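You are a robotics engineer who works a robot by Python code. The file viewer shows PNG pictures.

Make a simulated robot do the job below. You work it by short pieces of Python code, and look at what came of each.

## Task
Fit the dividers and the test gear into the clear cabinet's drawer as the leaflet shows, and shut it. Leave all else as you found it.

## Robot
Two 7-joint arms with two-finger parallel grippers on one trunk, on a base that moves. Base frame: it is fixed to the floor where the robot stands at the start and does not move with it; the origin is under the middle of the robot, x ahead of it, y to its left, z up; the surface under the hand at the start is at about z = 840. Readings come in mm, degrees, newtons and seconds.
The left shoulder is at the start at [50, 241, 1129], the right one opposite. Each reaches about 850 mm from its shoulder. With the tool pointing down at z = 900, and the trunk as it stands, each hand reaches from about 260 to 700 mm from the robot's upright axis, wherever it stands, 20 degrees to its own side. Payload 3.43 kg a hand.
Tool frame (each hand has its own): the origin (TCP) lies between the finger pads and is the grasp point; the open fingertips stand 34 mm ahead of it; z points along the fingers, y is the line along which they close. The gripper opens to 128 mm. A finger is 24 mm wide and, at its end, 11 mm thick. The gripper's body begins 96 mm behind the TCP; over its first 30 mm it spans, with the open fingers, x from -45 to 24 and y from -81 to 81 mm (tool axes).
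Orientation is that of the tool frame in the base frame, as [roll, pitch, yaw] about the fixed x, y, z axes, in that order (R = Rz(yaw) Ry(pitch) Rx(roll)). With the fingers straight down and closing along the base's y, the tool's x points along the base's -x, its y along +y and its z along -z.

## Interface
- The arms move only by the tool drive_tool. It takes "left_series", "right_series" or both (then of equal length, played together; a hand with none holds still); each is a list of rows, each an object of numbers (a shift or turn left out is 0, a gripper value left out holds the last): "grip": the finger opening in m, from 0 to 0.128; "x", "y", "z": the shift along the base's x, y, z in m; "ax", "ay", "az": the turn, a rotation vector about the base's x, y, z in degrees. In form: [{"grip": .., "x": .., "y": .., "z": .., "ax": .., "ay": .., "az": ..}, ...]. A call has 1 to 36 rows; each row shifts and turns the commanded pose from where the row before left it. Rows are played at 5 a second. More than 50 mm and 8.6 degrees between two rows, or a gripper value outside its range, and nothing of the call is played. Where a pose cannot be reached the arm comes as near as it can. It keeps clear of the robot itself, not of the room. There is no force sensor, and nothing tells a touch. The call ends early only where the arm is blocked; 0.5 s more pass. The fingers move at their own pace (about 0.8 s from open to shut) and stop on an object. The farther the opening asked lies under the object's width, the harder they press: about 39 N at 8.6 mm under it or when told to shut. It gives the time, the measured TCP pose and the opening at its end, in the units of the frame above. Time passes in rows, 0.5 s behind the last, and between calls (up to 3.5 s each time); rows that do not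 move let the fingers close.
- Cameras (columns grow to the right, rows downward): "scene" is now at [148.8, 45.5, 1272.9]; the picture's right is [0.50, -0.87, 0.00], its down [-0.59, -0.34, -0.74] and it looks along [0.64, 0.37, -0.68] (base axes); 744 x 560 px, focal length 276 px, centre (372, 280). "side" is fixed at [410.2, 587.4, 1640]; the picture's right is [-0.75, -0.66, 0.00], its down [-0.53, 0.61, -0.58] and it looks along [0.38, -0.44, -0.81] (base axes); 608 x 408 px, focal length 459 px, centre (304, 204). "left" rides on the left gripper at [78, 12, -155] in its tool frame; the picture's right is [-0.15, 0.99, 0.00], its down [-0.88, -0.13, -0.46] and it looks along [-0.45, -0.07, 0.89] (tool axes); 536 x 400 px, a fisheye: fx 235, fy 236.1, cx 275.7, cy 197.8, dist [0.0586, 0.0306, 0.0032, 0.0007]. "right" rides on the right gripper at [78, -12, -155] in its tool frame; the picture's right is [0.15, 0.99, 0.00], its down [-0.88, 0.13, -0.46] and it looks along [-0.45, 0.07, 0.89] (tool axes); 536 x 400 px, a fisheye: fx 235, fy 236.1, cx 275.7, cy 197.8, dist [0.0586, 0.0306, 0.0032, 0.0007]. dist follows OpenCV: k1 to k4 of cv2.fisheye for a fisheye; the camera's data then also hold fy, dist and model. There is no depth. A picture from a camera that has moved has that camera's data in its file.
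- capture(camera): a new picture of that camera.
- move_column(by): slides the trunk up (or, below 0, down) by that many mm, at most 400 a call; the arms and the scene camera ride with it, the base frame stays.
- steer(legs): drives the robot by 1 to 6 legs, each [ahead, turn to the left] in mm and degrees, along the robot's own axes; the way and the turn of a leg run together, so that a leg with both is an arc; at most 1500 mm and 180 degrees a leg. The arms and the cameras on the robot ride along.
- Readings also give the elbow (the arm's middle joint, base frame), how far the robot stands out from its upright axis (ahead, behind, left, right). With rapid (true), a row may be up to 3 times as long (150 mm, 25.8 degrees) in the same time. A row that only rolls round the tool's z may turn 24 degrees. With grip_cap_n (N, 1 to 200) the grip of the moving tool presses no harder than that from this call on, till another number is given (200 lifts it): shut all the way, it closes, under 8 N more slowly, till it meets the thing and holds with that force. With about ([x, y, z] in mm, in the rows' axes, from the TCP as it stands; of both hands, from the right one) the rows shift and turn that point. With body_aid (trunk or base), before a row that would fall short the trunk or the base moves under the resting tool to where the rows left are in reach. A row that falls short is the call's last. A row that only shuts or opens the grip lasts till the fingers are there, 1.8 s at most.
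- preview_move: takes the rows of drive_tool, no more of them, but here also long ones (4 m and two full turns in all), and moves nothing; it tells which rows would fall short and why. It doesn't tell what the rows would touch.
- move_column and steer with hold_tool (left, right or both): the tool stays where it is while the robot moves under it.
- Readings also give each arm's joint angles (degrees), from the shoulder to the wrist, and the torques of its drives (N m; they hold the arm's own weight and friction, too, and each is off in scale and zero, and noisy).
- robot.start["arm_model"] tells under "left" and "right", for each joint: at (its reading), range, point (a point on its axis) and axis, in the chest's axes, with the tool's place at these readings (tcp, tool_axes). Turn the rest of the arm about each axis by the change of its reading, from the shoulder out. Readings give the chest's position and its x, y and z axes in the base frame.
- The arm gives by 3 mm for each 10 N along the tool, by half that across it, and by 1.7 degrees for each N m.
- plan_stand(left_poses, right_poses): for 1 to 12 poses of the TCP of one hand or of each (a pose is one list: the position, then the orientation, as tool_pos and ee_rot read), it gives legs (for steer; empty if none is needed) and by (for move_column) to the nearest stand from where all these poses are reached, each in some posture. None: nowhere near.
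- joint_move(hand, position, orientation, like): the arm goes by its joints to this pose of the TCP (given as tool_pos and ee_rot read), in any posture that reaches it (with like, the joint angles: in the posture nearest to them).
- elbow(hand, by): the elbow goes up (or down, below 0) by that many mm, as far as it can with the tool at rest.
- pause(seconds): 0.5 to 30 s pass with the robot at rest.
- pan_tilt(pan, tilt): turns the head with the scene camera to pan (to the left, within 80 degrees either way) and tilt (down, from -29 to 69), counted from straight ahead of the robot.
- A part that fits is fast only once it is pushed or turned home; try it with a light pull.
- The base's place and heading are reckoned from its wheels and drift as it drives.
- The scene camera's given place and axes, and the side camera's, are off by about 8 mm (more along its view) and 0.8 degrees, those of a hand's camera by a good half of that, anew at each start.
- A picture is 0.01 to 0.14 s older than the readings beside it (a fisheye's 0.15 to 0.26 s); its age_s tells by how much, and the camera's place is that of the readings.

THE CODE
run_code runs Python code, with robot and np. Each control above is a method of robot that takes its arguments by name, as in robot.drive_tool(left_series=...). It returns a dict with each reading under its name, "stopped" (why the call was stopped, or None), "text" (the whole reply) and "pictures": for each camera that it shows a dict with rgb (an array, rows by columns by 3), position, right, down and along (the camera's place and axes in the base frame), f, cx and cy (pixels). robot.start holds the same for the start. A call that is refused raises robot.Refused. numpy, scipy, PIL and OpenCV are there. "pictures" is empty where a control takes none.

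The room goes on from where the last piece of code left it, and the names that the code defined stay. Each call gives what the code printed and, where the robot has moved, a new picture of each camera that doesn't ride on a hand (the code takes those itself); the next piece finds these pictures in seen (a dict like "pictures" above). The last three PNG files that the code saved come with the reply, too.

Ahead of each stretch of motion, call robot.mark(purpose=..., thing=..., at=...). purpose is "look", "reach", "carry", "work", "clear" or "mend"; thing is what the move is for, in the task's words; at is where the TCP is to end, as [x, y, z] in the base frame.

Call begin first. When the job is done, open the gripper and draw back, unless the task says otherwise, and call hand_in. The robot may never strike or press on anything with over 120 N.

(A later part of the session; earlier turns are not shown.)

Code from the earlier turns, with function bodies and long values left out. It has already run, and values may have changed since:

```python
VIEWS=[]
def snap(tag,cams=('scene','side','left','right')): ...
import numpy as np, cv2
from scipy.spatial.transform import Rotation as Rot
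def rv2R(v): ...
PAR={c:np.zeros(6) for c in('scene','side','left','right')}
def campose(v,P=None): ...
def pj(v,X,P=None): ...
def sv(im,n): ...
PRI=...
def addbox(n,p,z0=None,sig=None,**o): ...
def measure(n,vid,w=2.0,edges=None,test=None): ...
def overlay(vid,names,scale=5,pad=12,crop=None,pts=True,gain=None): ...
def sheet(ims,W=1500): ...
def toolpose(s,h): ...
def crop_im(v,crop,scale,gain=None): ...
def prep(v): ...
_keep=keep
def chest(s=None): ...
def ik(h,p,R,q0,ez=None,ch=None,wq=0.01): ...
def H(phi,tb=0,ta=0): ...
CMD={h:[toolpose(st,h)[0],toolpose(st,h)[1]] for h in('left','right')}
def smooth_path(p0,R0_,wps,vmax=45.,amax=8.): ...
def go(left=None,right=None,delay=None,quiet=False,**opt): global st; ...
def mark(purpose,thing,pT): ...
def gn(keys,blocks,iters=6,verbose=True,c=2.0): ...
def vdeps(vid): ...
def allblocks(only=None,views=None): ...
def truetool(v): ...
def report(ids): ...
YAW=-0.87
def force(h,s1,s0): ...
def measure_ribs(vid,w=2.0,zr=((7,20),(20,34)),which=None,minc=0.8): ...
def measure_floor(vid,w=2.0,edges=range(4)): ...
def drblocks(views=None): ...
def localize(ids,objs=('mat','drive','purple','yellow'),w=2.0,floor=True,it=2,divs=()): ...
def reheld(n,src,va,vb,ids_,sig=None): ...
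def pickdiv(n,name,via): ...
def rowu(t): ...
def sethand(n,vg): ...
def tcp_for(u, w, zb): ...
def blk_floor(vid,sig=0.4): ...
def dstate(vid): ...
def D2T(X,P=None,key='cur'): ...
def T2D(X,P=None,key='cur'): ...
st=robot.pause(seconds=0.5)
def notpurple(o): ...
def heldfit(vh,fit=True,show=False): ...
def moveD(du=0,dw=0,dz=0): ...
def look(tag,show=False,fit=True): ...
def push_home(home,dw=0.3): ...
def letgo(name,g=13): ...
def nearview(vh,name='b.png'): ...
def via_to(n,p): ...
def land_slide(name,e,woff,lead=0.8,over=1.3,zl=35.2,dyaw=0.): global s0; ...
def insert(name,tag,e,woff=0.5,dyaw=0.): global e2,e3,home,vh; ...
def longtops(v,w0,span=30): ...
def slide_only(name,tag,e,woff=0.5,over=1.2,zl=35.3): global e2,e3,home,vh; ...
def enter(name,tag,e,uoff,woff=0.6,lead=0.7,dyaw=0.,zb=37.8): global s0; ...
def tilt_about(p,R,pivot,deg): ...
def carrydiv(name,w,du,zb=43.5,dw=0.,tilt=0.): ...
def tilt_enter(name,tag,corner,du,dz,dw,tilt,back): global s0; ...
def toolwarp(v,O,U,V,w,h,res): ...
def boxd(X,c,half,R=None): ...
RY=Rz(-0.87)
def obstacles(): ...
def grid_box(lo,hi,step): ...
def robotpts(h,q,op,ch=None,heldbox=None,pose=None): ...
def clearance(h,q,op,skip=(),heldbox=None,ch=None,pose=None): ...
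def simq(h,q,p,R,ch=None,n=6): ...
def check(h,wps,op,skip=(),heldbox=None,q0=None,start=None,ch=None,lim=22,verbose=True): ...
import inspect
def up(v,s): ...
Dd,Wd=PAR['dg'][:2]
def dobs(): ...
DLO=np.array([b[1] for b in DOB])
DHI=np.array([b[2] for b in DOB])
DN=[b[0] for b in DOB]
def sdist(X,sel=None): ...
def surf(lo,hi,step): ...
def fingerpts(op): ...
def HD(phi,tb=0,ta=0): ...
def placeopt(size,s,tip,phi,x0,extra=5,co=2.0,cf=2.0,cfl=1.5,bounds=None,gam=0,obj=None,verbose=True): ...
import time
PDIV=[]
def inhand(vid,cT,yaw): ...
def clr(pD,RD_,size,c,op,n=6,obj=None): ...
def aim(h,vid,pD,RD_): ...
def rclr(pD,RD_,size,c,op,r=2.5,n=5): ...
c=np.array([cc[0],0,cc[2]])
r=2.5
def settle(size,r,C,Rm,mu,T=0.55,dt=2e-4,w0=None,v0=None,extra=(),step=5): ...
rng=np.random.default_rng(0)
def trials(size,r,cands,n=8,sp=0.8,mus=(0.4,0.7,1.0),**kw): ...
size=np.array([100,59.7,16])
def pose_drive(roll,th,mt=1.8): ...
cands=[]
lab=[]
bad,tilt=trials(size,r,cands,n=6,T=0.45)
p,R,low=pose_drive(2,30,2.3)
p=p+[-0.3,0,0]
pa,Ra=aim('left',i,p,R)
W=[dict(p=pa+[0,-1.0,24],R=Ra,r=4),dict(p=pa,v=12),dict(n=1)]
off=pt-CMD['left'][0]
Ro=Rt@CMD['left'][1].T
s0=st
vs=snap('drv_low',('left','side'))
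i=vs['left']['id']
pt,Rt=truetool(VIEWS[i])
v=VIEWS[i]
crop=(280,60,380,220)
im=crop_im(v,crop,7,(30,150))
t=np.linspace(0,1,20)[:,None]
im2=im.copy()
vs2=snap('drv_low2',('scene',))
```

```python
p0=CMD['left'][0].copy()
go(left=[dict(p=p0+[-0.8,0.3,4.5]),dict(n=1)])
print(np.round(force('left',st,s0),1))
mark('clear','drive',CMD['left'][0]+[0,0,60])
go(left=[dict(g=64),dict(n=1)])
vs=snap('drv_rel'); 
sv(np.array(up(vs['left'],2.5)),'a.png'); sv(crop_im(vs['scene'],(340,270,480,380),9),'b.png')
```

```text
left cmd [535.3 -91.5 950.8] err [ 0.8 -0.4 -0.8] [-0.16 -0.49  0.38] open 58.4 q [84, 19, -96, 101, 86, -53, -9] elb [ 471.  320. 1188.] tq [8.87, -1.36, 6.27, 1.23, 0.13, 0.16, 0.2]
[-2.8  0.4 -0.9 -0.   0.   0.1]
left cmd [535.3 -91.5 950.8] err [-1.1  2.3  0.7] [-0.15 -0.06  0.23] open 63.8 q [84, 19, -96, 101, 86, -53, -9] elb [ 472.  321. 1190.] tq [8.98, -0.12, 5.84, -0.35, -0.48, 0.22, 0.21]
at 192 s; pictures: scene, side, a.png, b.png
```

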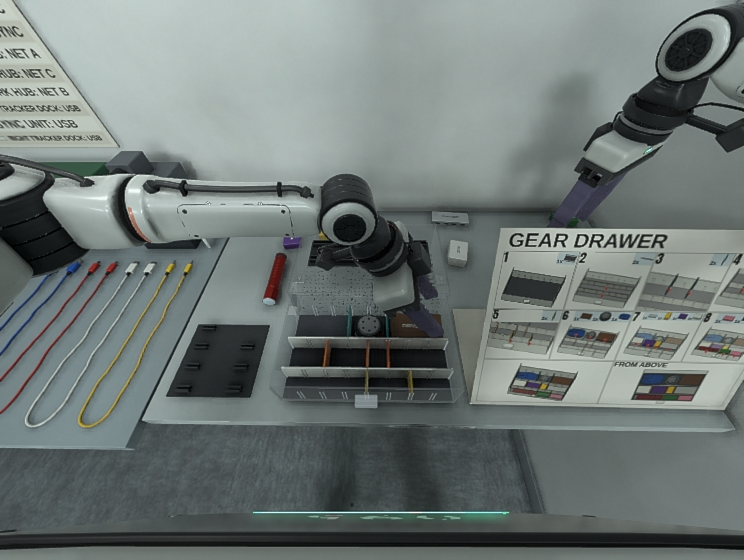

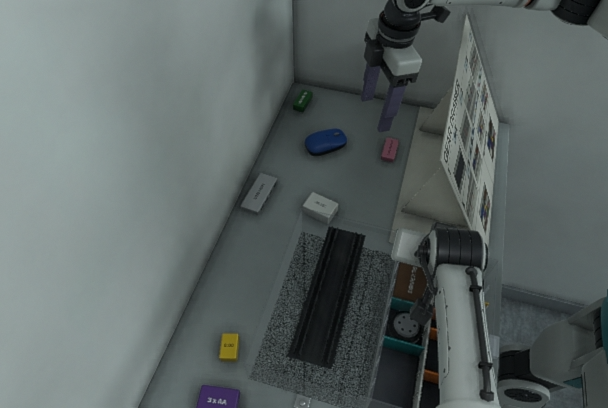

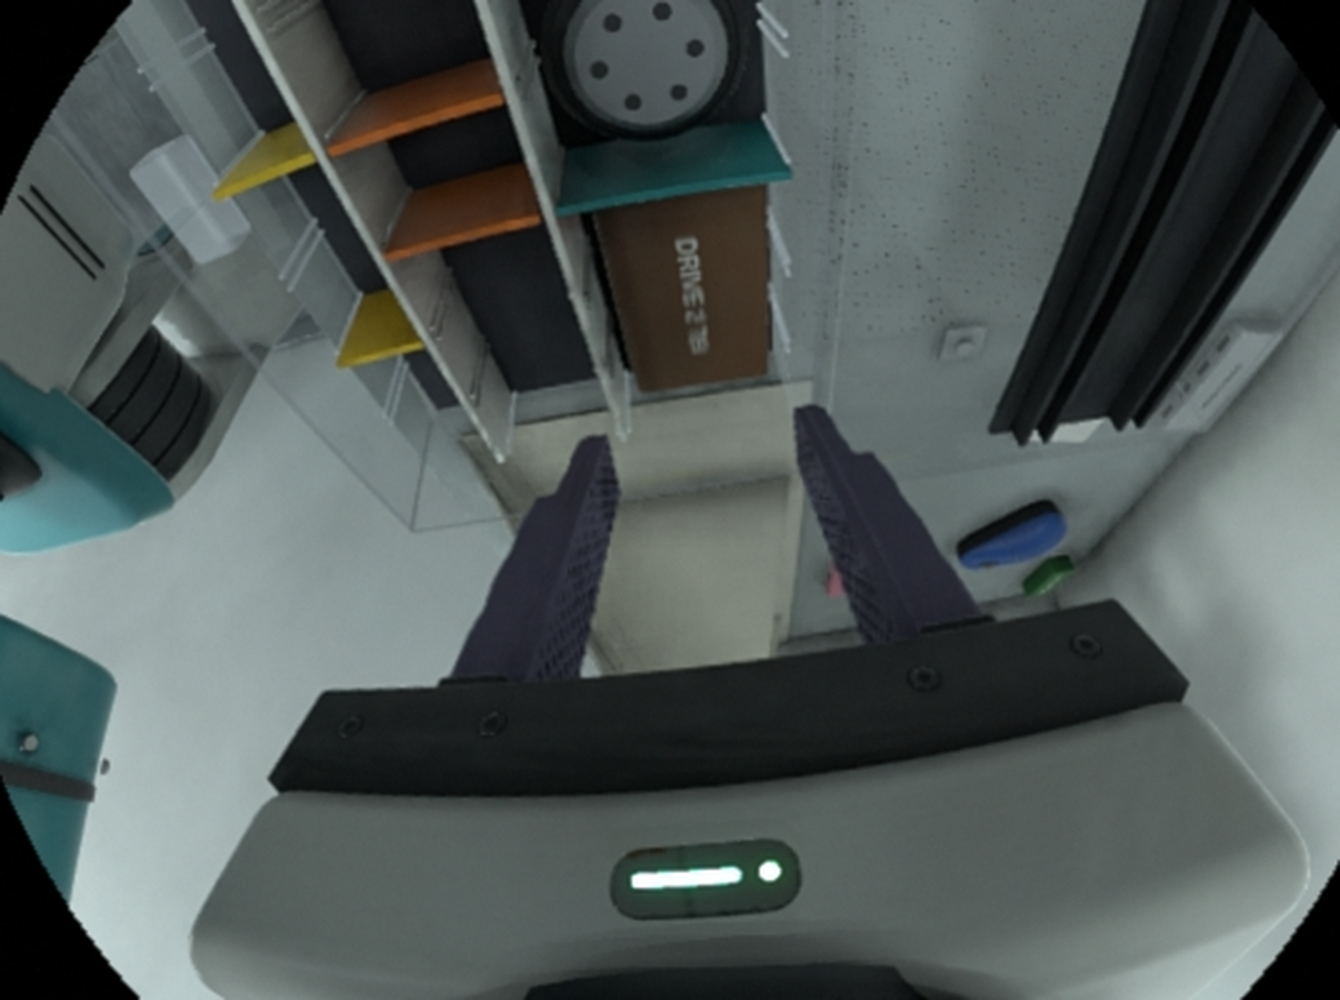

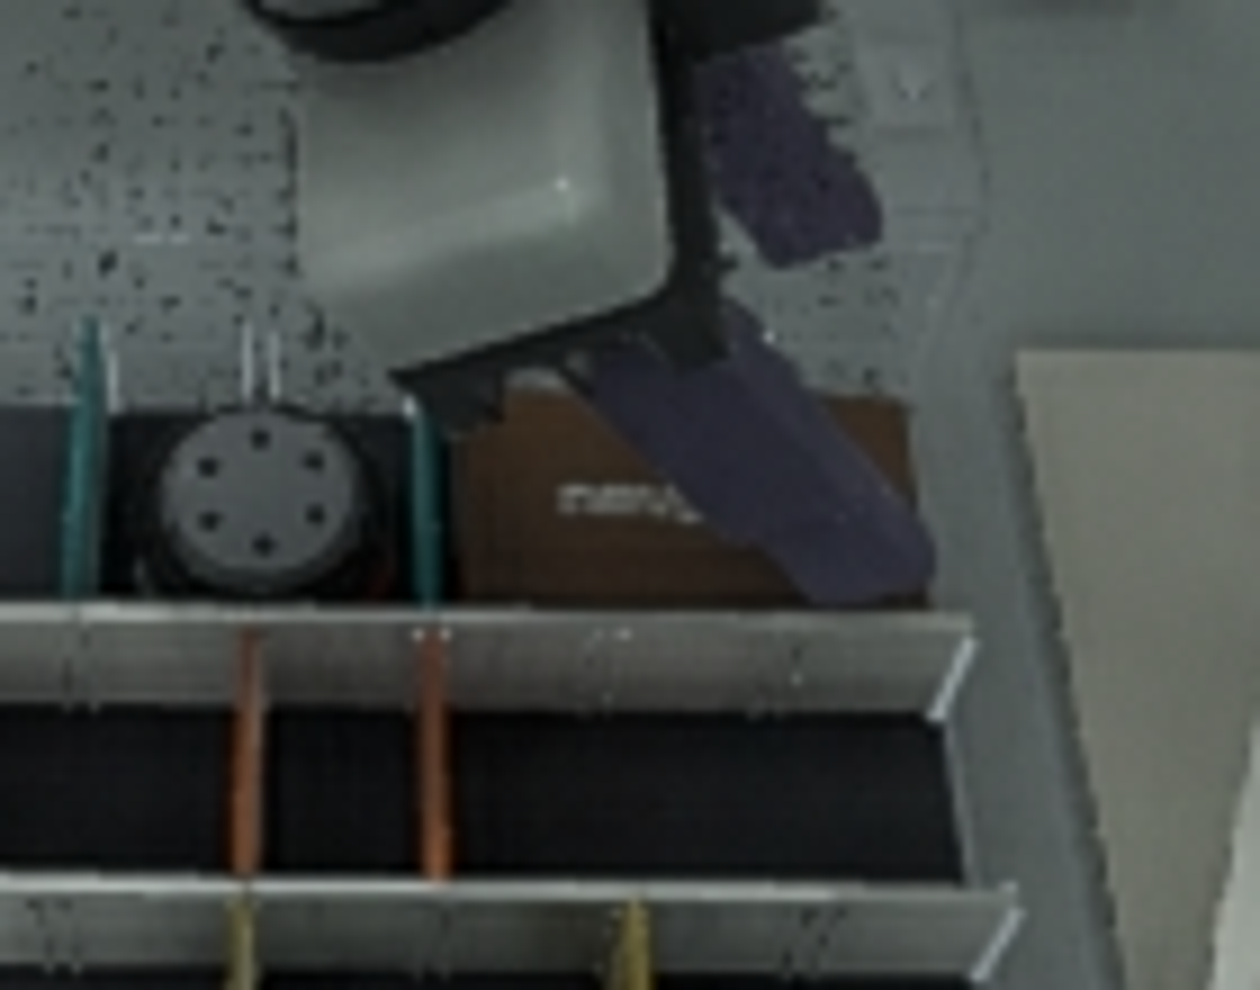

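```python
i=vs['left']['id']; localize([i],objs=(),divs=PDIV,w=4,it=1,floor=False); localize([i],objs=(),divs=PDIV,w=2,it=2); report([i])
cT=D2T([131.5,-92,0]); addbox('pdrive',[cT[0],cT[1],YAW,57.4,98.4,15.7,847.28,0,0],z0=0.,sig=[5,5,3,.2,.2,.2,5,8,8],t='drive')
ids=[i,vs['scene']['id'],vs['side']['id']]
for w_ in(4,2):
    for k in ids: measure('pdrive',k,w_)
    gn(['pdrive'],allblocks(only=['pdrive']),verbose=False)
print(np.round(PAR['pdrive'],1),T2D([*PAR['pdrive'][:2],PAR['pdrive'][6]]))
sv(sheet([overlay(i,['pdrive'],scale=6),overlay(ids[1],['pdrive'],scale=9),overlay(ids[2],['pdrive'],scale=8)]),'a.png')
# update the model of the cabinet's edge
k=DN.index('cab'); DLO[k,0]=170.8
# reach study
def best_elbow(h,p,R,ch,op=60,skip=(),q0=None,hb=None,zs=(1180,1220,1260,1300,1340,1380)):
    out=[]
    for ez in zs:
        q,e,pts=ik(h,np.array(p,float),R,np.array(q0 if q0 is not None else st[h+'_joint angles'],float),ez=ez,ch=ch)
        cl=clearance(h,q,op,skip,hb,ch); arm={k:v for k,v in cl.items() if k[0] in('upper','elbow','fore')}; hand={k:v for k,v in cl.items() if k[0] in('wrist','body','cam')}
        ka=min(arm,key=arm.get); kh=min(hand,key=hand.get)
        out.append('   e%.1f elb %s q %s arm %s %.0f hand %s %.0f'%(e,np.round(pts[3]).astype(int).tolist(),np.round(q).astype(int).tolist(),ka,arm[ka],kh,hand[kh]))
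    return '\n'.join(out)
ch0=chest()
for dA in(75,):
    ch=(np.array([123.3+dA,-4,1222.]),ch0[1]); print('advance',dA)
    for n,h,p_,R_ in(('mouse','right',[779,-388,880],H(33)),('mouseplace','right',[538,100,945],H(-90)),('hub','right',[872,-209,876],H(-5.5,-12)),('green','right',[859,-512,880],H(-5,-25,-6)),('pink','right',[633,-412,880],H(90,0,-20)),('yellow','left',[826,122,885],H(15))):
        print(n); print(best_elbow(h,p_,R_,ch,zs=(1200,1260,1320,1380)))
```

```text
261 drv_rel [533.6 -89.5 949.7] -read [-0.6 -0.3 -1.8] -camread [-0.3  0.3 -0.9] rot-read [0.24 0.12 0.02]
[ 5.405e+02 -8.440e+01 -3.000e-01  5.740e+01  9.840e+01  1.570e+01
  8.496e+02  3.600e+00 -7.000e-01] [133.59259354 -94.69543009   2.31487264]
advance 75
mouse
   e0.0 elb [494, -434, 1199] q [86, 41, -106, 55, 98, -73, -20] arm ('fore', 'leaflet') 30 hand ('body', 'backwall') 67
   e0.0 elb [513, -403, 1256] q [101, 33, -143, 55, 129, -60, -26] arm ('fore', 'leaflet') 73 hand ('body', 'backwall') 67
   e0.1 elb [515, -400, 1260] q [102, 32, -146, 55, 132, -59, -27] arm ('fore', 'leaflet') 76 hand ('body', 'backwall') 67
   e0.3 elb [515, -400, 1260] q [102, 32, -146, 55, 132, -59, -27] arm ('fore', 'leaflet') 76 hand ('body', 'backwall') 67
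mouseplace
   e0.4 elb [490, -124, 1375] q [125, -20, -129, 92, 135, -47, 171] arm ('fore', 'leaflet') 189 hand ('body', 'rack') 111
   e0.3 elb [490, -124, 1376] q [125, -20, -129, 92, 135, -47, 171] arm ('fore', 'leaflet') 189 hand ('body', 'rack') 111
   e0.1 elb [489, -123, 1376] q [125, -20, -129, 92, 135, -47, 171] arm ('fore', 'leaflet') 189 hand ('body', 'rack') 112
   e0.0 elb [485, -120, 1380] q [126, -21, -130, 92, 137, -46, 170] arm ('fore', 'leaflet') 192 hand ('body', 'rack') 112
hub
   e0.0 elb [553, -304, 1198] q [87, 14, -116, 40, 104, -60, 31] arm ('elbow', 'leaflet') 30 hand ('body', 'backwall') 15
   e0.1 elb [557, -275, 1232] q [95, 8, -146, 40, 136, -51, 25] arm ('fore', 'backwall') 60 hand ('body', 'backwall') 15
   e0.3 elb [557, -276, 1233] q [95, 8, -146, 40, 136, -51, 25] arm ('fore', 'backwall') 60 hand ('body', 'backwall') 15
   e0.6 elb [557, -276, 1233] q [95, 8, -146, 41, 136, -51, 25] arm ('fore', 'backwall') 61 hand ('body', 'backwall') 16
green
   e0.0 elb [480, -450, 1198] q [86, 45, -117, 44, 105, -43, 3] arm ('fore', 'leaflet') 19 hand ('body', 'rightwall') 19
   e0.1 elb [498, -430, 1229] q [95, 39, -146, 44, 134, -35, -5] arm ('fore', 'leaflet') 43 hand ('body', 'rightwall') 19
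   e0.3 elb [498, -430, 1229] q [95, 39, -146, 44, 133, -35, -5] arm ('fore', 'leaflet') 43 hand ('body', 'rightwall') 20
   e0.4 elb [497, -431, 1230] q [96, 39, -146, 44, 133, -35, -4] arm ('fore', 'leaflet') 43 hand ('body', 'rightwall') 20
pink
   e0.0 elb [411, -509, 1200] q [84, 62, -105, 103, 68, -85, -44] arm ('fore', 'leaflet') -11 hand ('wrist', 'leaflet') 35
   e0.0 elb [433, -492, 1259] q [105, 55, -134, 103, 77, -73, -40] arm ('fore', 'leaflet') 9 hand ('wrist', 'leaflet') 35
   e0.0 elb [447, -474, 1290] q [113, 50, -146, 103, 83, -65, -39] arm ('fore', 'leaflet') 16 hand ('wrist', 'leaflet') 35
   e0.1 elb [447, -474, 1290] q [113, 50, -146, 103, 83, -65, -39] arm ('fore', 'leaflet') 16 hand ('wrist', 'leaflet') 35
yellow
   e0.0 elb [558, 234, 1198] q [87, 3, -117, 32, 113, -74, 41] arm ('fore', 'backwall') 62 hand ('body', 'backwall') 39
   e0.2 elb [558, 213, 1224] q [93, -2, -146, 32, 143, -67, 36] arm ('fore', 'backwall') 62 hand ('body', 'backwall') 39
   e0.5 elb [558, 214, 1225] q [94, -2, -146, 33, 143, -67, 36] arm ('fore', 'backwall') 63 hand ('body', 'backwall') 39
   e0.8 elb [558, 214, 1226] q [94, -2, -146, 33, 143, -66, 37] arm ('fore', 'backwall') 63 hand ('body', 'backwall') 40
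at 192 s; pictures: a.png
```

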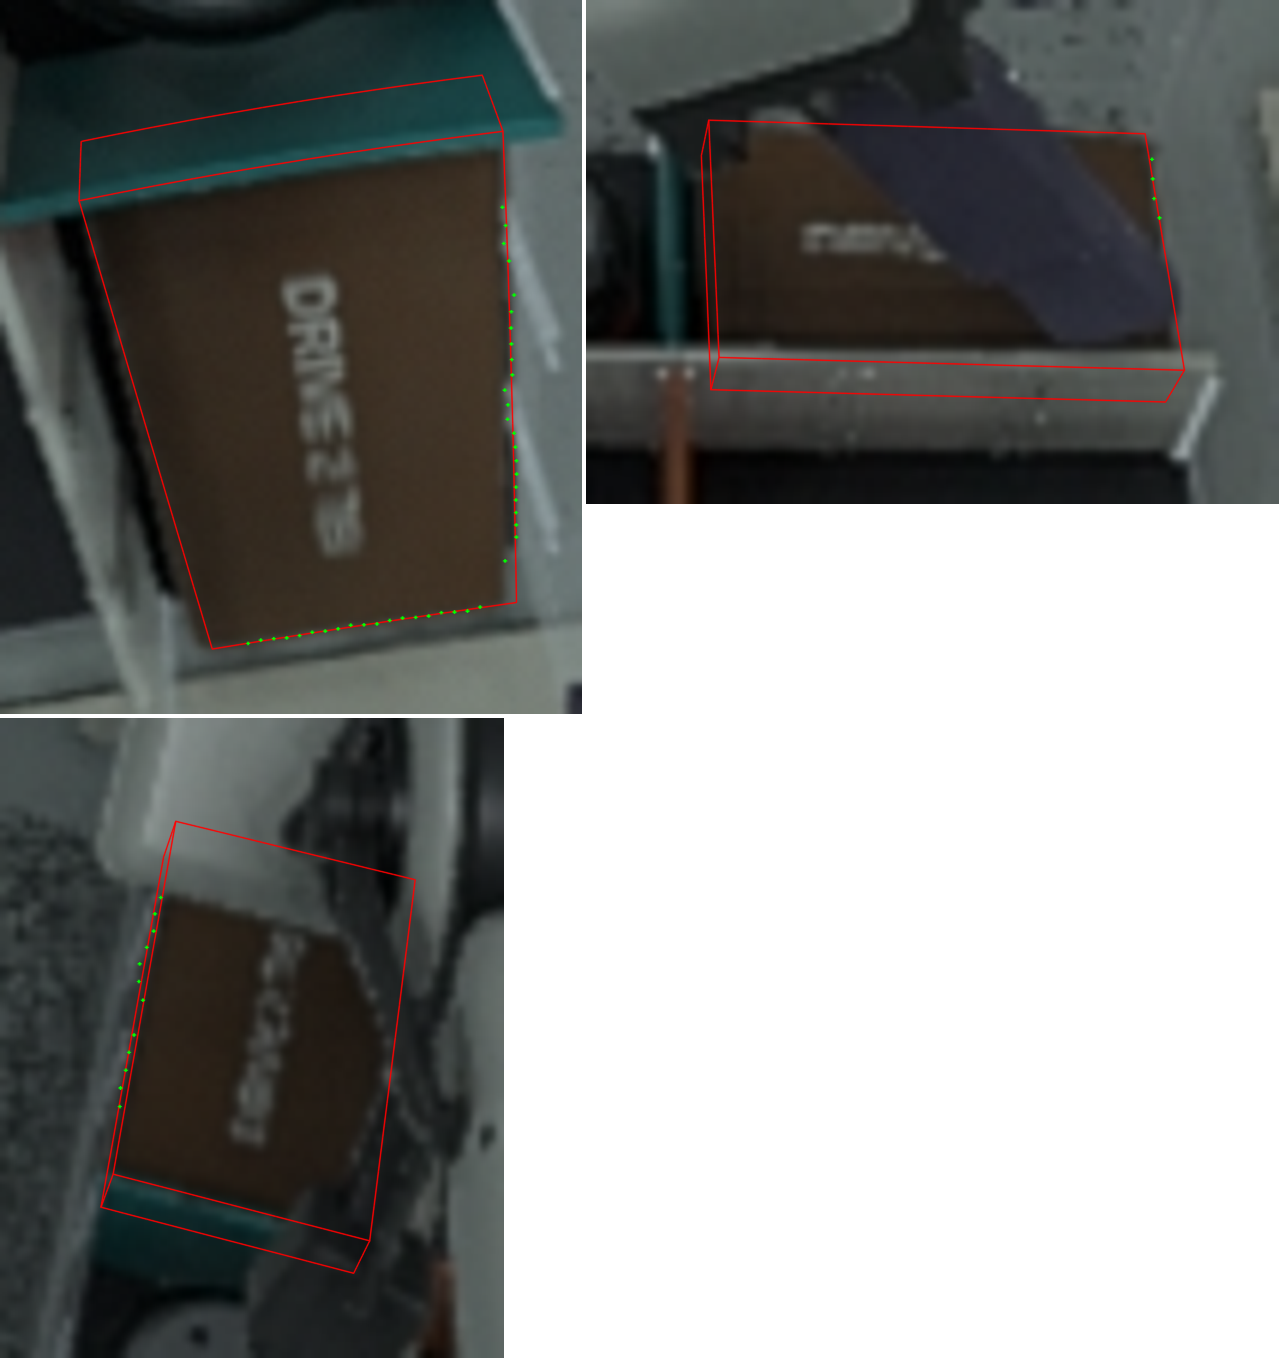

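```python
for dA in(70,90):
    ch=(np.array([123.3+dA,-4,1222.]),ch0[1]); print('advance',dA)
    for n,h,p_,R_,q0 in(('pink180','right',[633,-412,880],H(180),[100,50,-130,100,80,-70,-140]),('pink180+10','right',[639,-412,880],H(180,10),[100,50,-130,100,80,-70,-140]),('pink180+20','right',[645,-412,878],H(180,20),[100,50,-130,100,80,-70,-140]),
        ('green15','right',[865,-513,884],H(-5,-15,-6),None),('green20','right',[862,-513,884],H(-5,-20,-6),None),
        ('mouseplace+20','right',[538,100,945],H(-90,0,20),None),('mouseplace-20','right',[538,100,945],H(-90,0,-20),None),('mouseplace roll','right',[528,100,935],H(-90,-16,0),None),('mouseplace+90','right',[538,100,945],H(90),None)):
        print(n); print(best_elbow(h,p_,R_,ch,q0=q0,zs=(1220,1300)))
```

```text
advance 70
pink180
   e0.0 elb [375, -526, 1221] q [93, 68, -113, 96, 89, -70, -152] arm ('elbow', 'rightwall') -3 hand ('wrist', 'leaflet') 37
   e0.0 elb [399, -508, 1279] q [116, 60, -146, 96, 101, -56, -153] arm ('elbow', 'rightwall') 16 hand ('wrist', 'leaflet') 37
pink180+10
   e0.0 elb [415, -504, 1220] q [92, 60, -113, 84, 97, -78, -158] arm ('fore', 'leaflet') 14 hand ('body', 'gusset2') 59
   e0.0 elb [440, -478, 1282] q [111, 51, -146, 84, 115, -64, -162] arm ('fore', 'leaflet') 41 hand ('body', 'gusset2') 59
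pink180+20
   e0.0 elb [456, -471, 1220] q [92, 50, -118, 69, 107, -85, -165] arm ('fore', 'leaflet') 24 hand ('body', 'gusset2') 77
   e0.1 elb [478, -443, 1268] q [105, 42, -146, 69, 126, -74, -171] arm ('fore', 'leaflet') 53 hand ('body', 'gusset2') 77
green15
   e5.5 elb [523, -367, 1165] q [78, 27, -88, 8, 91, -62, -15] arm ('elbow', 'leaflet') 0 hand ('body', 'rightwall') 22
   e5.6 elb [523, -371, 1171] q [83, 26, -145, 10, 146, -58, -16] arm ('elbow', 'leaflet') 6 hand ('body', 'rightwall') 22
green20
   e0.1 elb [512, -400, 1205] q [90, 32, -146, 27, 143, -47, -12] arm ('fore', 'leaflet') 35 hand ('body', 'rightwall') 19
   e0.5 elb [511, -401, 1206] q [90, 32, -146, 28, 142, -46, -12] arm ('fore', 'leaflet') 36 hand ('body', 'rightwall') 19
mouseplace+20
   e0.4 elb [505, -189, 1380] q [124, -8, -132, 106, 127, -23, 171] arm ('fore', 'leaflet') 132 hand ('body', 'rack') 91
   e0.2 elb [504, -188, 1381] q [124, -8, -132, 106, 128, -22, 171] arm ('fore', 'leaflet') 133 hand ('body', 'rack') 92
mouseplace-20
   e15.7 elb [514, -111, 1149] q [75, -22, -85, 64, 72, -114, 171] arm ('elbow', 'leaflet') 15 hand ('body', 'rack') 93
   e15.6 elb [514, -111, 1150] q [75, -22, -85, 64, 72, -114, 171] arm ('elbow', 'leaflet') 15 hand ('body', 'rack') 93
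mouseplace roll
   e16.6 elb [471, -183, 1020] q [47, -8, -70, 102, 31, -114, 171] arm ('elbow', 'leaflet') -38 hand ('body', 'dfront') 96
   e16.6 elb [471, -183, 1021] q [47, -8, -70, 102, 32, -114, 171] arm ('elbow', 'leaflet') -38 hand ('body', 'dfront') 96
mouseplace+90
   e0.0 elb [550, -198, 1220] q [90, -5, -97, 91, 90, -83, 6] arm ('elbow', 'leaflet') 51 hand ('body', 'rack') 112
   e0.0 elb [536, -177, 1299] q [106, -9, -112, 91, 107, -66, 4] arm ('fore', 'leaflet') 128 hand ('body', 'rack') 112
advance 90
pink180
   e0.0 elb [379, -534, 1221] q [93, 72, -113, 101, 87, -70, -150] arm ('elbow', 'rightwall') -10 hand ('wrist', 'leaflet') 37
   e0.0 elb [401, -519, 1274] q [117, 64, -146, 101, 97, -58, -151] arm ('elbow', 'rightwall') 5 hand ('wrist', 'leaflet') 37
pink180+10
   e0.0 elb [419, -514, 1221] q [92, 63, -113, 89, 96, -78, -156] arm ('elbow', 'rightwall') 10 hand ('body', 'gusset2') 59
   e0.0 elb [444, -491, 1282] q [113, 54, -146, 89, 111, -64, -159] arm ('elbow', 'rightwall') 34 hand ('body', 'gusset2') 59
pink180+20
   e0.0 elb [460, -486, 1220] q [92, 54, -117, 76, 105, -85, -162] arm ('fore', 'leaflet') 25 hand ('body', 'gusset2') 77
   e0.0 elb [484, -458, 1273] q [107, 45, -146, 76, 123, -72, -168] arm ('fore', 'leaflet') 57 hand ('body', 'gusset2') 77
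green15
   e0.1 elb [533, -398, 1206] q [90, 32, -146, 26, 141, -52, -11] arm ('elbow', 'leaflet') 38 hand ('body', 'rightwall') 19
   e0.5 elb [533, -399, 1207] q [90, 32, -146, 27, 141, -52, -11] arm ('elbow', 'leaflet') 39 hand ('body', 'rightwall') 19
green20
   e0.0 elb [507, -438, 1217] q [92, 41, -131, 41, 119, -45, -1] arm ('fore', 'leaflet') 43 hand ('body', 'rightwall') 19
   e0.2 elb [516, -426, 1231] q [96, 38, -146, 42, 134, -42, -5] arm ('fore', 'leaflet') 56 hand ('body', 'rightwall') 19
mouseplace+20
   e0.4 elb [509, -171, 1397] q [128, -11, -134, 109, 132, -18, 171] arm ('fore', 'leaflet') 138 hand ('body', 'rack') 91
   e0.2 elb [508, -171, 1398] q [128, -11, -134, 109, 132, -18, 171] arm ('fore', 'leaflet') 139 hand ('body', 'rack') 92
mouseplace-20
   e23.3 elb [533, -111, 1147] q [74, -22, -85, 66, 74, -114, 171] arm ('elbow', 'leaflet') 7 hand ('body', 'rack') 89
   e23.2 elb [533, -111, 1147] q [74, -22, -85, 66, 74, -114, 171] arm ('elbow', 'leaflet') 7 hand ('body', 'rack') 89
mouseplace roll
   e22.6 elb [481, -186, 1009] q [44, -8, -71, 106, 30, -114, 171] arm ('elbow', 'leaflet') -52 hand ('body', 'dfront') 93
   e22.6 elb [481, -186, 1009] q [44, -8, -71, 106, 30, -114, 171] arm ('elbow', 'leaflet') -52 hand ('body', 'dfront') 93
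mouseplace+90
   e0.0 elb [570, -197, 1220] q [90, -5, -97, 95, 89, -83, 10] arm ('elbow', 'leaflet') 54 hand ('body', 'rack') 112
   e0.0 elb [556, -176, 1299] q [106, -9, -111, 95, 105, -66, 8] arm ('fore', 'leaflet') 128 hand ('body', 'rack') 112
at 192 s; pictures: none, as the robot has not moved
```

```python
p0=CMD['left'][0].copy(); pL=np.array([729,135,1000.])
WL=[dict(p=p0+[-3,12,35],r=8),dict(p=[580,-10,1010],R=H(-55,0,-15),r=15),dict(p=pL,R=H(15.3),g=58)]
q=check('left',WL,64,lim=40)
mark('clear','drive',pL)
go(left=WL)
vsA=snap('preB')
sA=st
mark('reach','mouse',CMD['right'][0]+[85,0,0])
st=robot.steer(legs=[[85,0]])
print(st['text'])
for h in('left','right'): print(h,np.round(toolpose(st,h)[0]-toolpose(sA,h)[0],1))
print(chest()[0]-chest(sA)[0], st['robot x, y, heading'],sA['robot x, y, heading'])
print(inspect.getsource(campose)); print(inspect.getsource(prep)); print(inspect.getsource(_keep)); print(PAR['stand1'],PRI['stand1']); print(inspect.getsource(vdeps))
```

```text
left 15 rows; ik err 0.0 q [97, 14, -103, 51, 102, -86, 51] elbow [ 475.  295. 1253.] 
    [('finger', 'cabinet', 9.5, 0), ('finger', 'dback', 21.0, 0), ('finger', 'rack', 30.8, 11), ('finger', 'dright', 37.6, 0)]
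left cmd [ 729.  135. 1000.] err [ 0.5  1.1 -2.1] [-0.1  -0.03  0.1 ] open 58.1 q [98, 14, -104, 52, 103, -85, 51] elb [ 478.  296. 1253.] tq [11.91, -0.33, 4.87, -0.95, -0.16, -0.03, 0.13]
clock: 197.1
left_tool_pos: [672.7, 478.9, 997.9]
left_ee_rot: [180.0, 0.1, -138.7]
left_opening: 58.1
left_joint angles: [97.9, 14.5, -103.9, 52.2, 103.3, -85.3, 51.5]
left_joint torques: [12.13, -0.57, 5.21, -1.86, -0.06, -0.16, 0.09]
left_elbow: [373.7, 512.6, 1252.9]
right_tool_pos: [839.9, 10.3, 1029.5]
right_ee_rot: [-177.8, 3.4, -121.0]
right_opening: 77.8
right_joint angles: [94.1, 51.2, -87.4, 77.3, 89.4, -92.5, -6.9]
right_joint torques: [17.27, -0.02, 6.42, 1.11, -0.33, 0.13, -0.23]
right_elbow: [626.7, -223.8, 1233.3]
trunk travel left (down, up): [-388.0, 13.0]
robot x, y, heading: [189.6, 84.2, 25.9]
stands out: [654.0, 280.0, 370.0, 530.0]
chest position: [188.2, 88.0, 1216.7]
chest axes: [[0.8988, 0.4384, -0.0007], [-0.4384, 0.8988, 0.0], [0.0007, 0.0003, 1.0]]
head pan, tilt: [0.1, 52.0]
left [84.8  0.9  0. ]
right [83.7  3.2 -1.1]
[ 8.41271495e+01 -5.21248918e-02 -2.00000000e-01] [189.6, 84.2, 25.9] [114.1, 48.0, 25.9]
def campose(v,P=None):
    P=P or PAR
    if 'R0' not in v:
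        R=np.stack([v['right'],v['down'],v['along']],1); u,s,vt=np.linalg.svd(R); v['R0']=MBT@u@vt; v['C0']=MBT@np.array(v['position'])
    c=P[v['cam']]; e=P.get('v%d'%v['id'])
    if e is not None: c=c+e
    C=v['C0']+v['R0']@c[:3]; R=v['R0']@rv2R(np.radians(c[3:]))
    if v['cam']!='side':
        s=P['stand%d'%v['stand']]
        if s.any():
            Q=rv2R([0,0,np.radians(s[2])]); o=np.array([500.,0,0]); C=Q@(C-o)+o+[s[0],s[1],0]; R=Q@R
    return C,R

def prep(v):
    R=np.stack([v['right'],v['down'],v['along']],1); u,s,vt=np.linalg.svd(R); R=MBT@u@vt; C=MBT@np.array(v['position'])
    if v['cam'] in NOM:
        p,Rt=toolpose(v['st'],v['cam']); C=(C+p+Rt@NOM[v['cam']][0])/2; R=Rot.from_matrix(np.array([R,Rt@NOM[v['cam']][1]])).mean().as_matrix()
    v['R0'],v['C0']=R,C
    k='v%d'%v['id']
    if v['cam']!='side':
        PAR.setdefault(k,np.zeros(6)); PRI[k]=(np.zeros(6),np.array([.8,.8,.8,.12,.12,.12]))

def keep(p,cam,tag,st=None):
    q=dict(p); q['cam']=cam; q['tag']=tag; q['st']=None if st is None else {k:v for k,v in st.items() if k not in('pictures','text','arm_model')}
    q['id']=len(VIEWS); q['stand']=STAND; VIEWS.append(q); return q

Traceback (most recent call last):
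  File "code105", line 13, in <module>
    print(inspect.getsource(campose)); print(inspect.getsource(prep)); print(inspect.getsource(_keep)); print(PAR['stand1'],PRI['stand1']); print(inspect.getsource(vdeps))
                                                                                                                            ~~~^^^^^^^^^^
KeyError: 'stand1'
at 197 s; pictures: scene, side
```

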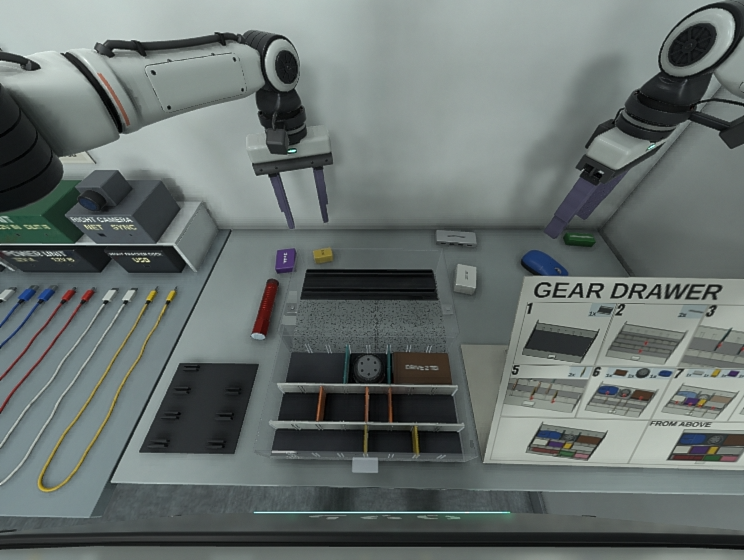

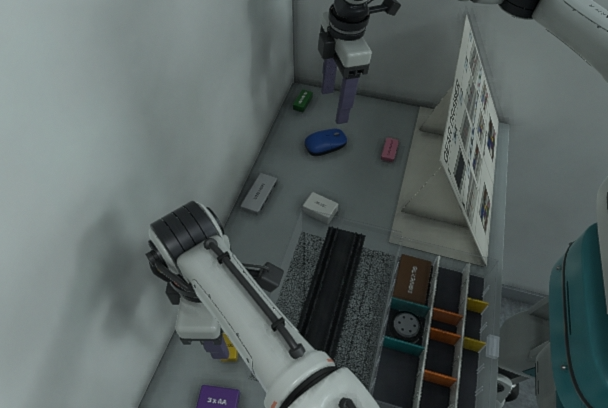

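```python
STAND=2; PAR['stand2']=np.zeros(3); PRI['stand2']=(np.zeros(3),np.array([4,4,.8]))
for h in CMD: CMD[h][0]=CMD[h][0]+[84.1,0,0]
vs=snap('B'); 
ids=[vsA['scene']['id'],vsA['left']['id'],vsA['right']['id'],vs['scene']['id'],vs['left']['id'],vs['right']['id']]
sv(np.array(up(vs['scene'],2.3)),'a.png'); sv(np.array(up(vs['left'],2.5)),'b.png'); sv(np.array(up(vs['right'],2.5)),'c.png')
```

```text
at 197 s; pictures: a.png, b.png, c.png
```

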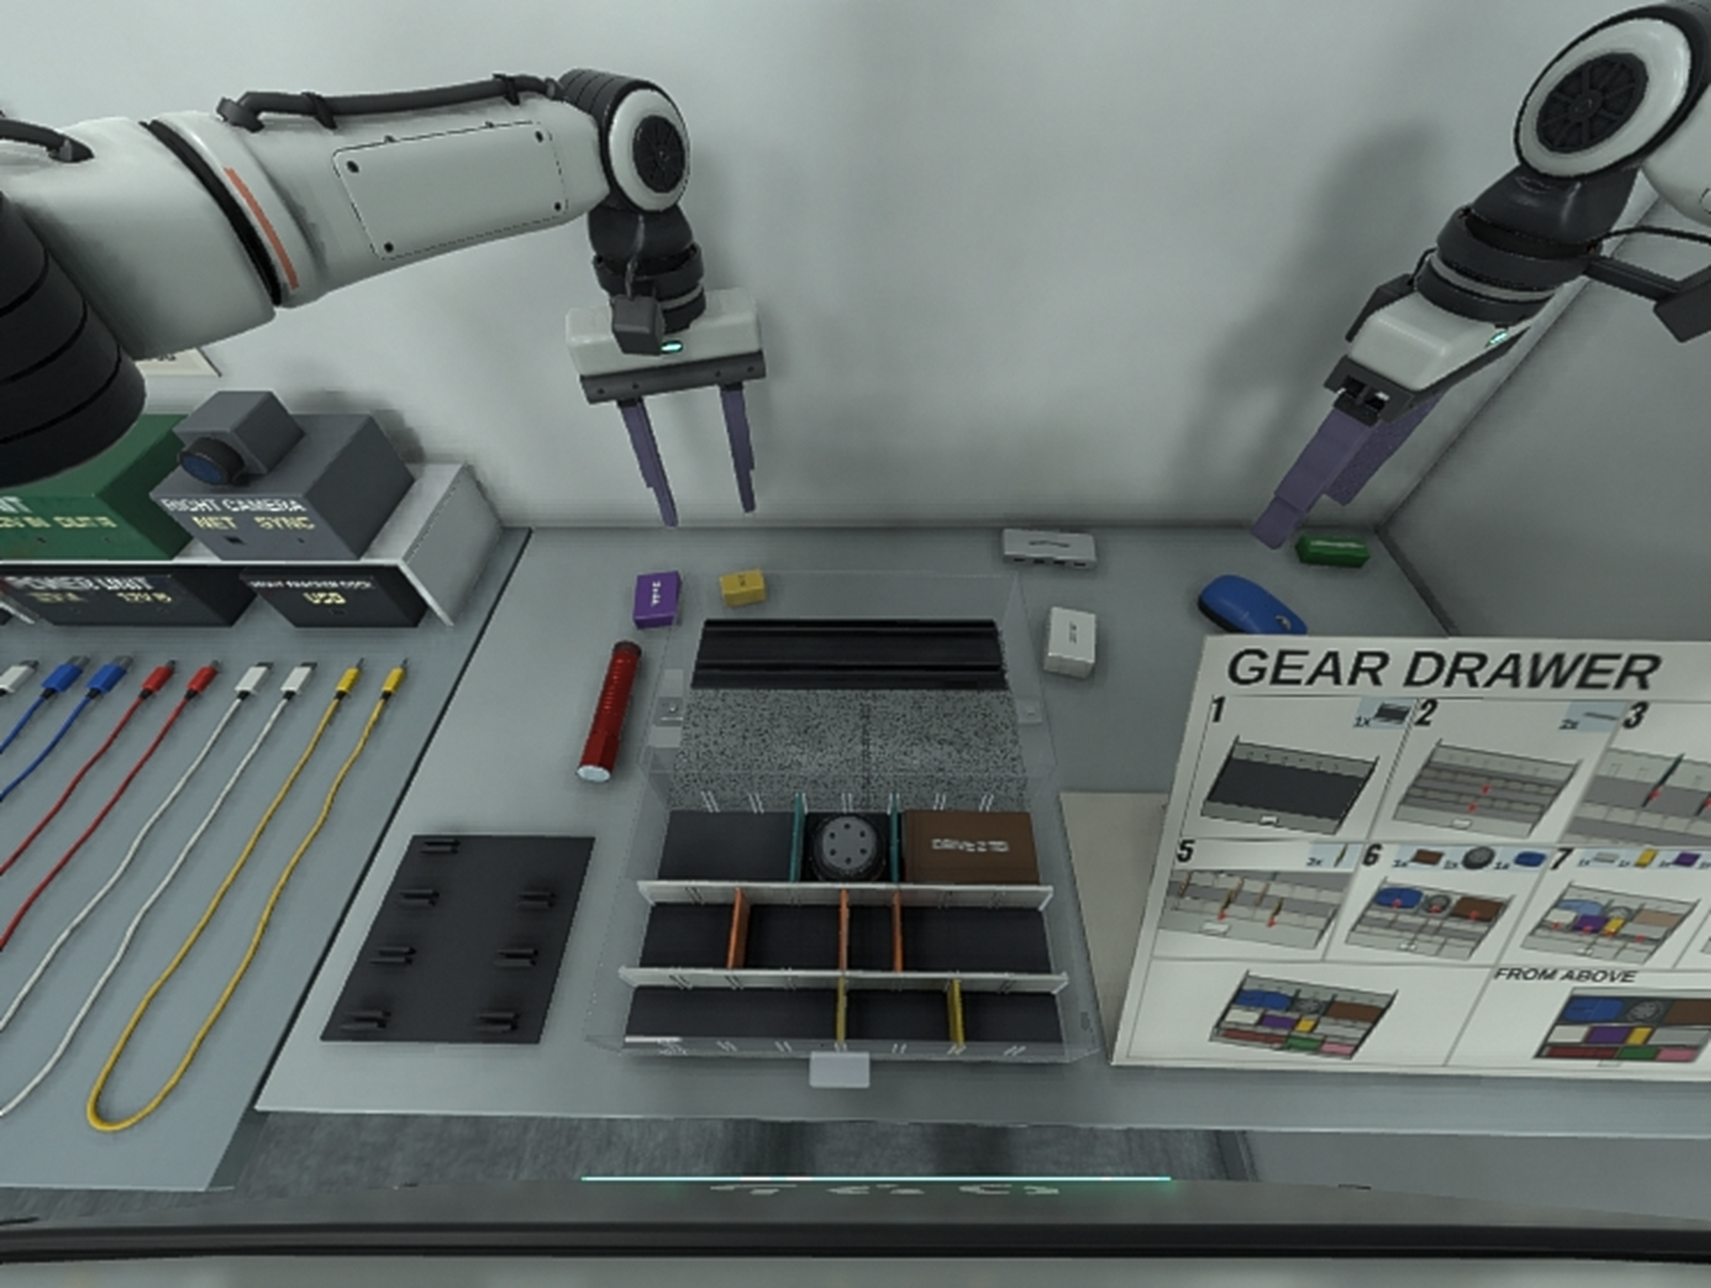

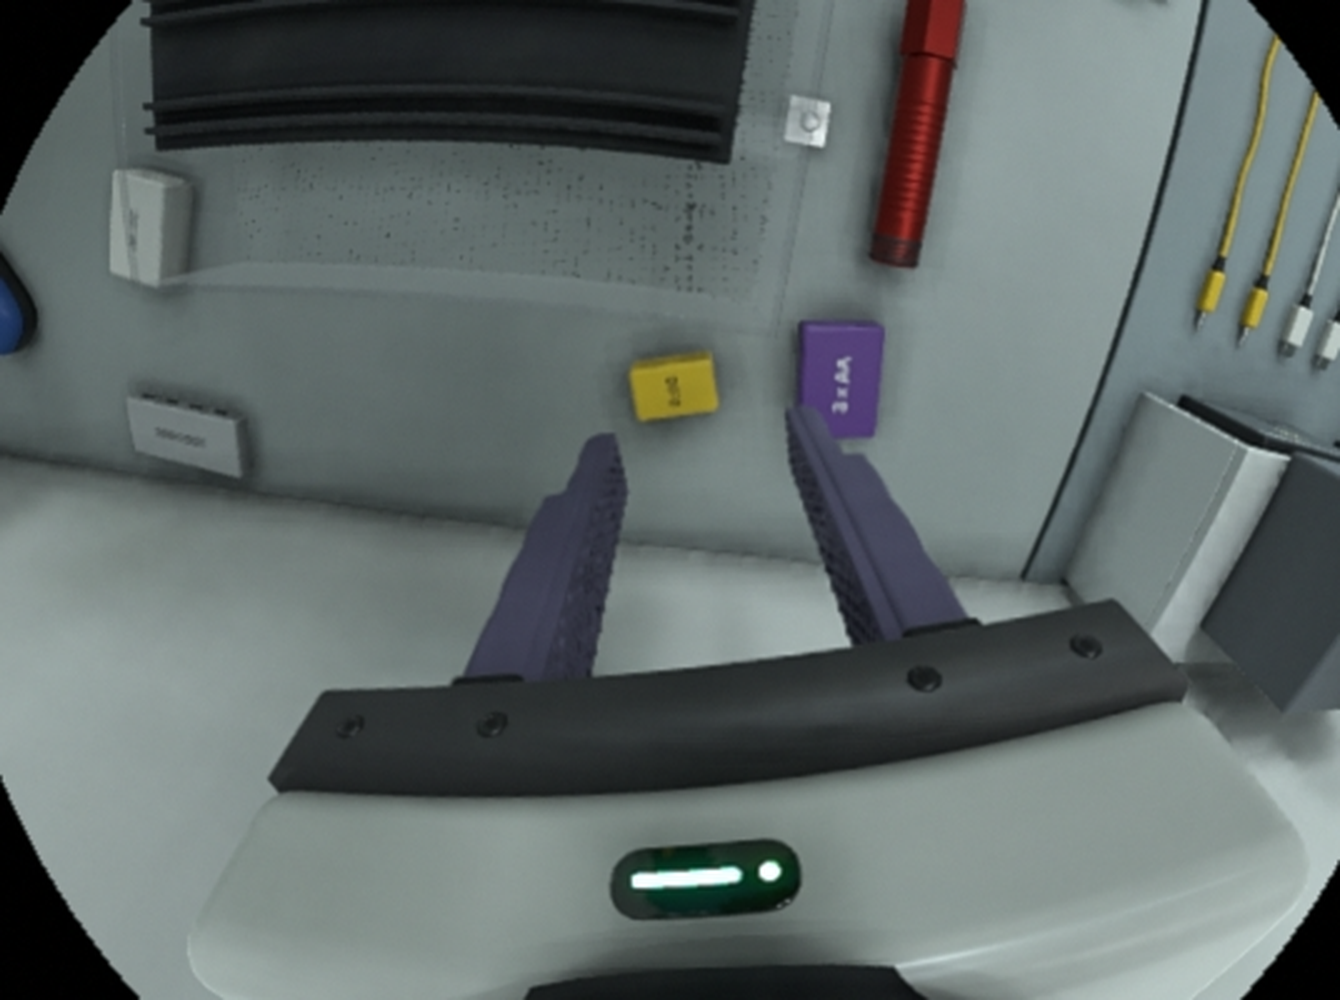

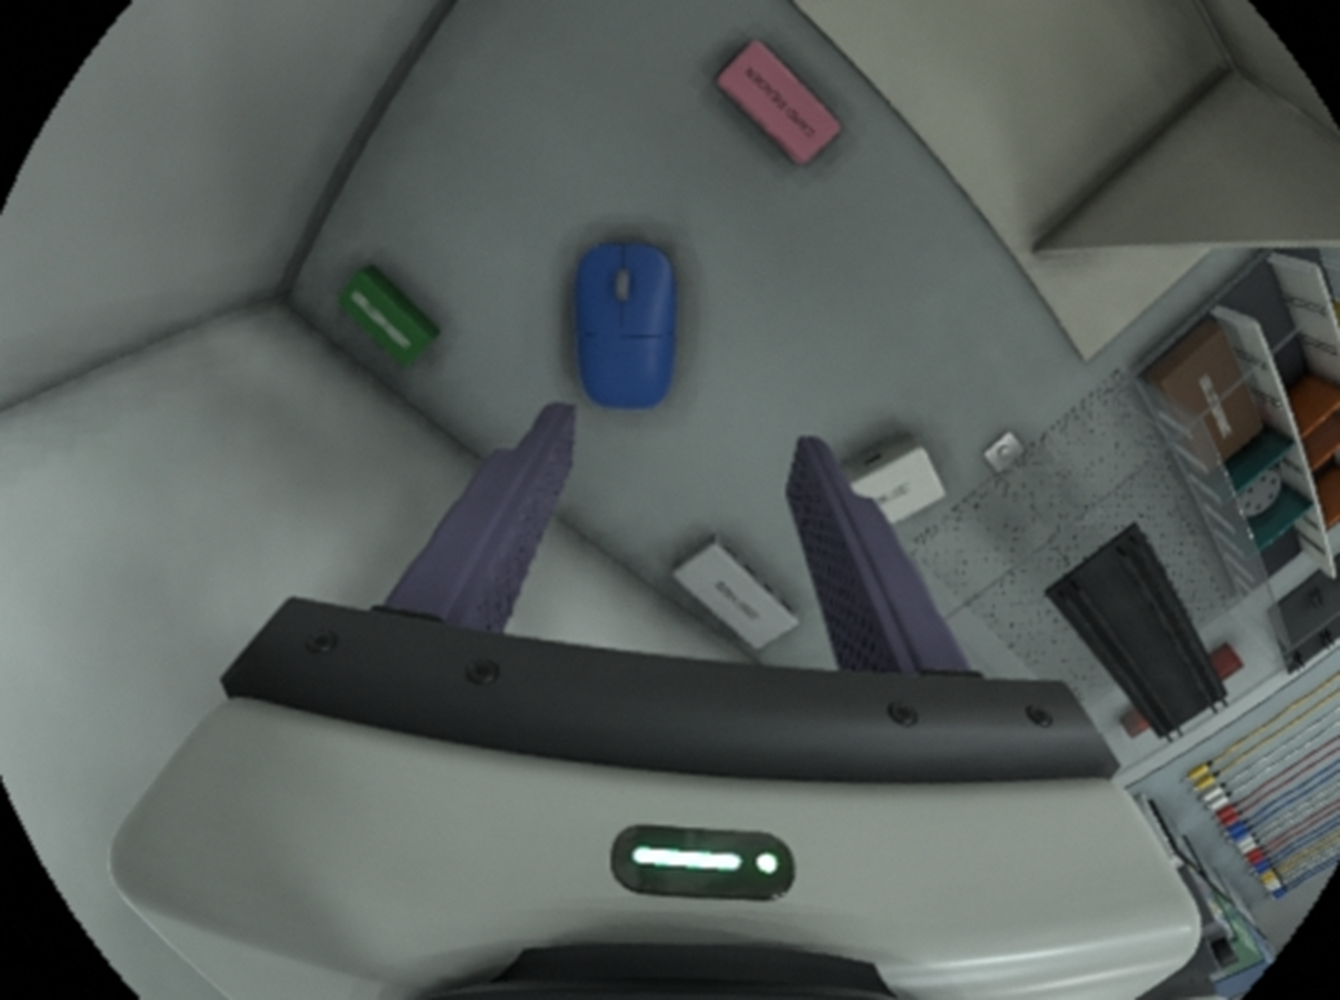

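```python
idsB=[vs['scene']['id'],vs['left']['id'],vs['right']['id']]; idsA=[vsA['scene']['id'],vsA['left']['id'],vsA['right']['id']]; sd_id=vsA['side']['id']
for n in('white','hub','pink','green','yellow','purple'): print(n,np.round(PAR[n],1),np.round(PRI[n][1],1))
use={idsA[0]:('mat','purple','yellow','white','hub'),idsA[1]:('purple','yellow','white','hub'),idsA[2]:('pink','green','white'),
     idsB[0]:('mat','purple','yellow','white','hub','green'),idsB[1]:('purple','yellow','white','hub'),idsB[2]:('pink','green','white','hub'),sd_id:('pink','green','white','hub')}
for w_ in(3.5,2,1.3):
    for k,ns in use.items():
        for n in ns: measure(n,k,w_)
    for k in(idsA[0],idsB[0]):
        measure_ribs(k,min(w_,2)); measure_floor(k,min(w_,2))
        for n in PDIV: measure(n,k,min(w_,2))
    its=['white','hub','pink','green','yellow','purple']
    gn(['stand2']+['v%d'%k for k in idsA+idsB]+its,allblocks(only=its+['mat']+PDIV)+drblocks([idsA[0],idsB[0]]),verbose=(w_==1.3))
report(idsA+idsB); print([np.round(PAR['v%d'%k],2) for k in(idsA[0],idsB[0])])
ims=[overlay(k,[n],scale=6,pad=8) for k,ns in use.items() for n in ns if n in its]
sv(sheet(ims,1800),'a.png')
```

```text
white [ 747.2 -205.8  -14.4   60.6   40.1   24.3] [20. 20. 10. 15. 15. 10.]
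hub [ 887.2 -210.2   -7.3   26.8   95.6   14.7] [20. 20. 10. 15. 15. 10.]
pink [ 630.1 -410.1   -0.7   26.2   62.6   12.9] [20. 20. 10. 15. 15. 10.]
green [ 871.5 -516.4   -7.2   26.1   61.5    9.9] [20. 20. 10. 15. 15. 10.]
yellow [824.3 122.9  15.   27.   42.8  20.2] [20. 20. 10. 15. 15. 10.]
purple [810.2 210.8   8.3  61.2  43.1  17. ] [20. 20. 10. 15. 15. 10.]
stand2 [-1.43, -1.71, -0.1] +- [0.58, 0.55, 0.06]
white [747.06, -205.43, -14.67, 61.1, 40.51, 24.31] +- [0.15, 0.13, 0.23, 0.19, 0.21, 0.23]
hub [887.45, -212.04, -6.86, 35.35, 95.63, 12.91] +- [0.26, 0.25, 0.29, 0.39, 0.53, 0.42]
pink [633.84, -415.46, -2.36, 30.02, 64.15, 8.49] +- [0.33, 0.38, 0.38, 0.3, 0.46, 0.78]
green [864.64, -518.34, -7.46, 10.9, 61.4, 19.15] +- [0.47, 0.5, 0.58, 0.75, 0.42, 1.21]
yellow [824.27, 122.78, 15.0, 26.95, 42.69, 20.27] +- [0.08, 0.05, 0.22, 0.13, 0.1, 0.17]
purple [810.14, 210.86, 8.41, 61.13, 42.72, 17.25] +- [0.1, 0.07, 0.2, 0.18, 0.16, 0.2]
265 preB [728.8 135.1 998.4] -read [-0.8 -1.   0.5] -camread [-1.2 -0.2 -0.5] rot-read [-0.1   0.22 -0.02]
266 preB [ 675.1 -360.3 1029.1] -read [-1.2  0.5 -1.5] -camread [-0.9 -0.6 -2.3] rot-read [-0.09  0.19  0.06]
269 B [812.1 135.2 998.1] -read [-2.2 -1.7  0.2] -camread [-2.  -1.9 -0.1] rot-read [-0.13  0.1   0.  ]
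270 B [ 758.  -360.6 1029.9] -read [-2.  -3.   0.4] -camread [-2.4 -2.8  0. ] rot-read [-0.02  0.03 -0.1 ]
[array([ 0.96,  0.08,  1.37, -0.04, -0.1 ,  0.09]), array([ 0.07,  0.08,  1.5 ,  0.05, -0.11,  0.05])]
at 197 s; pictures: a.png
```

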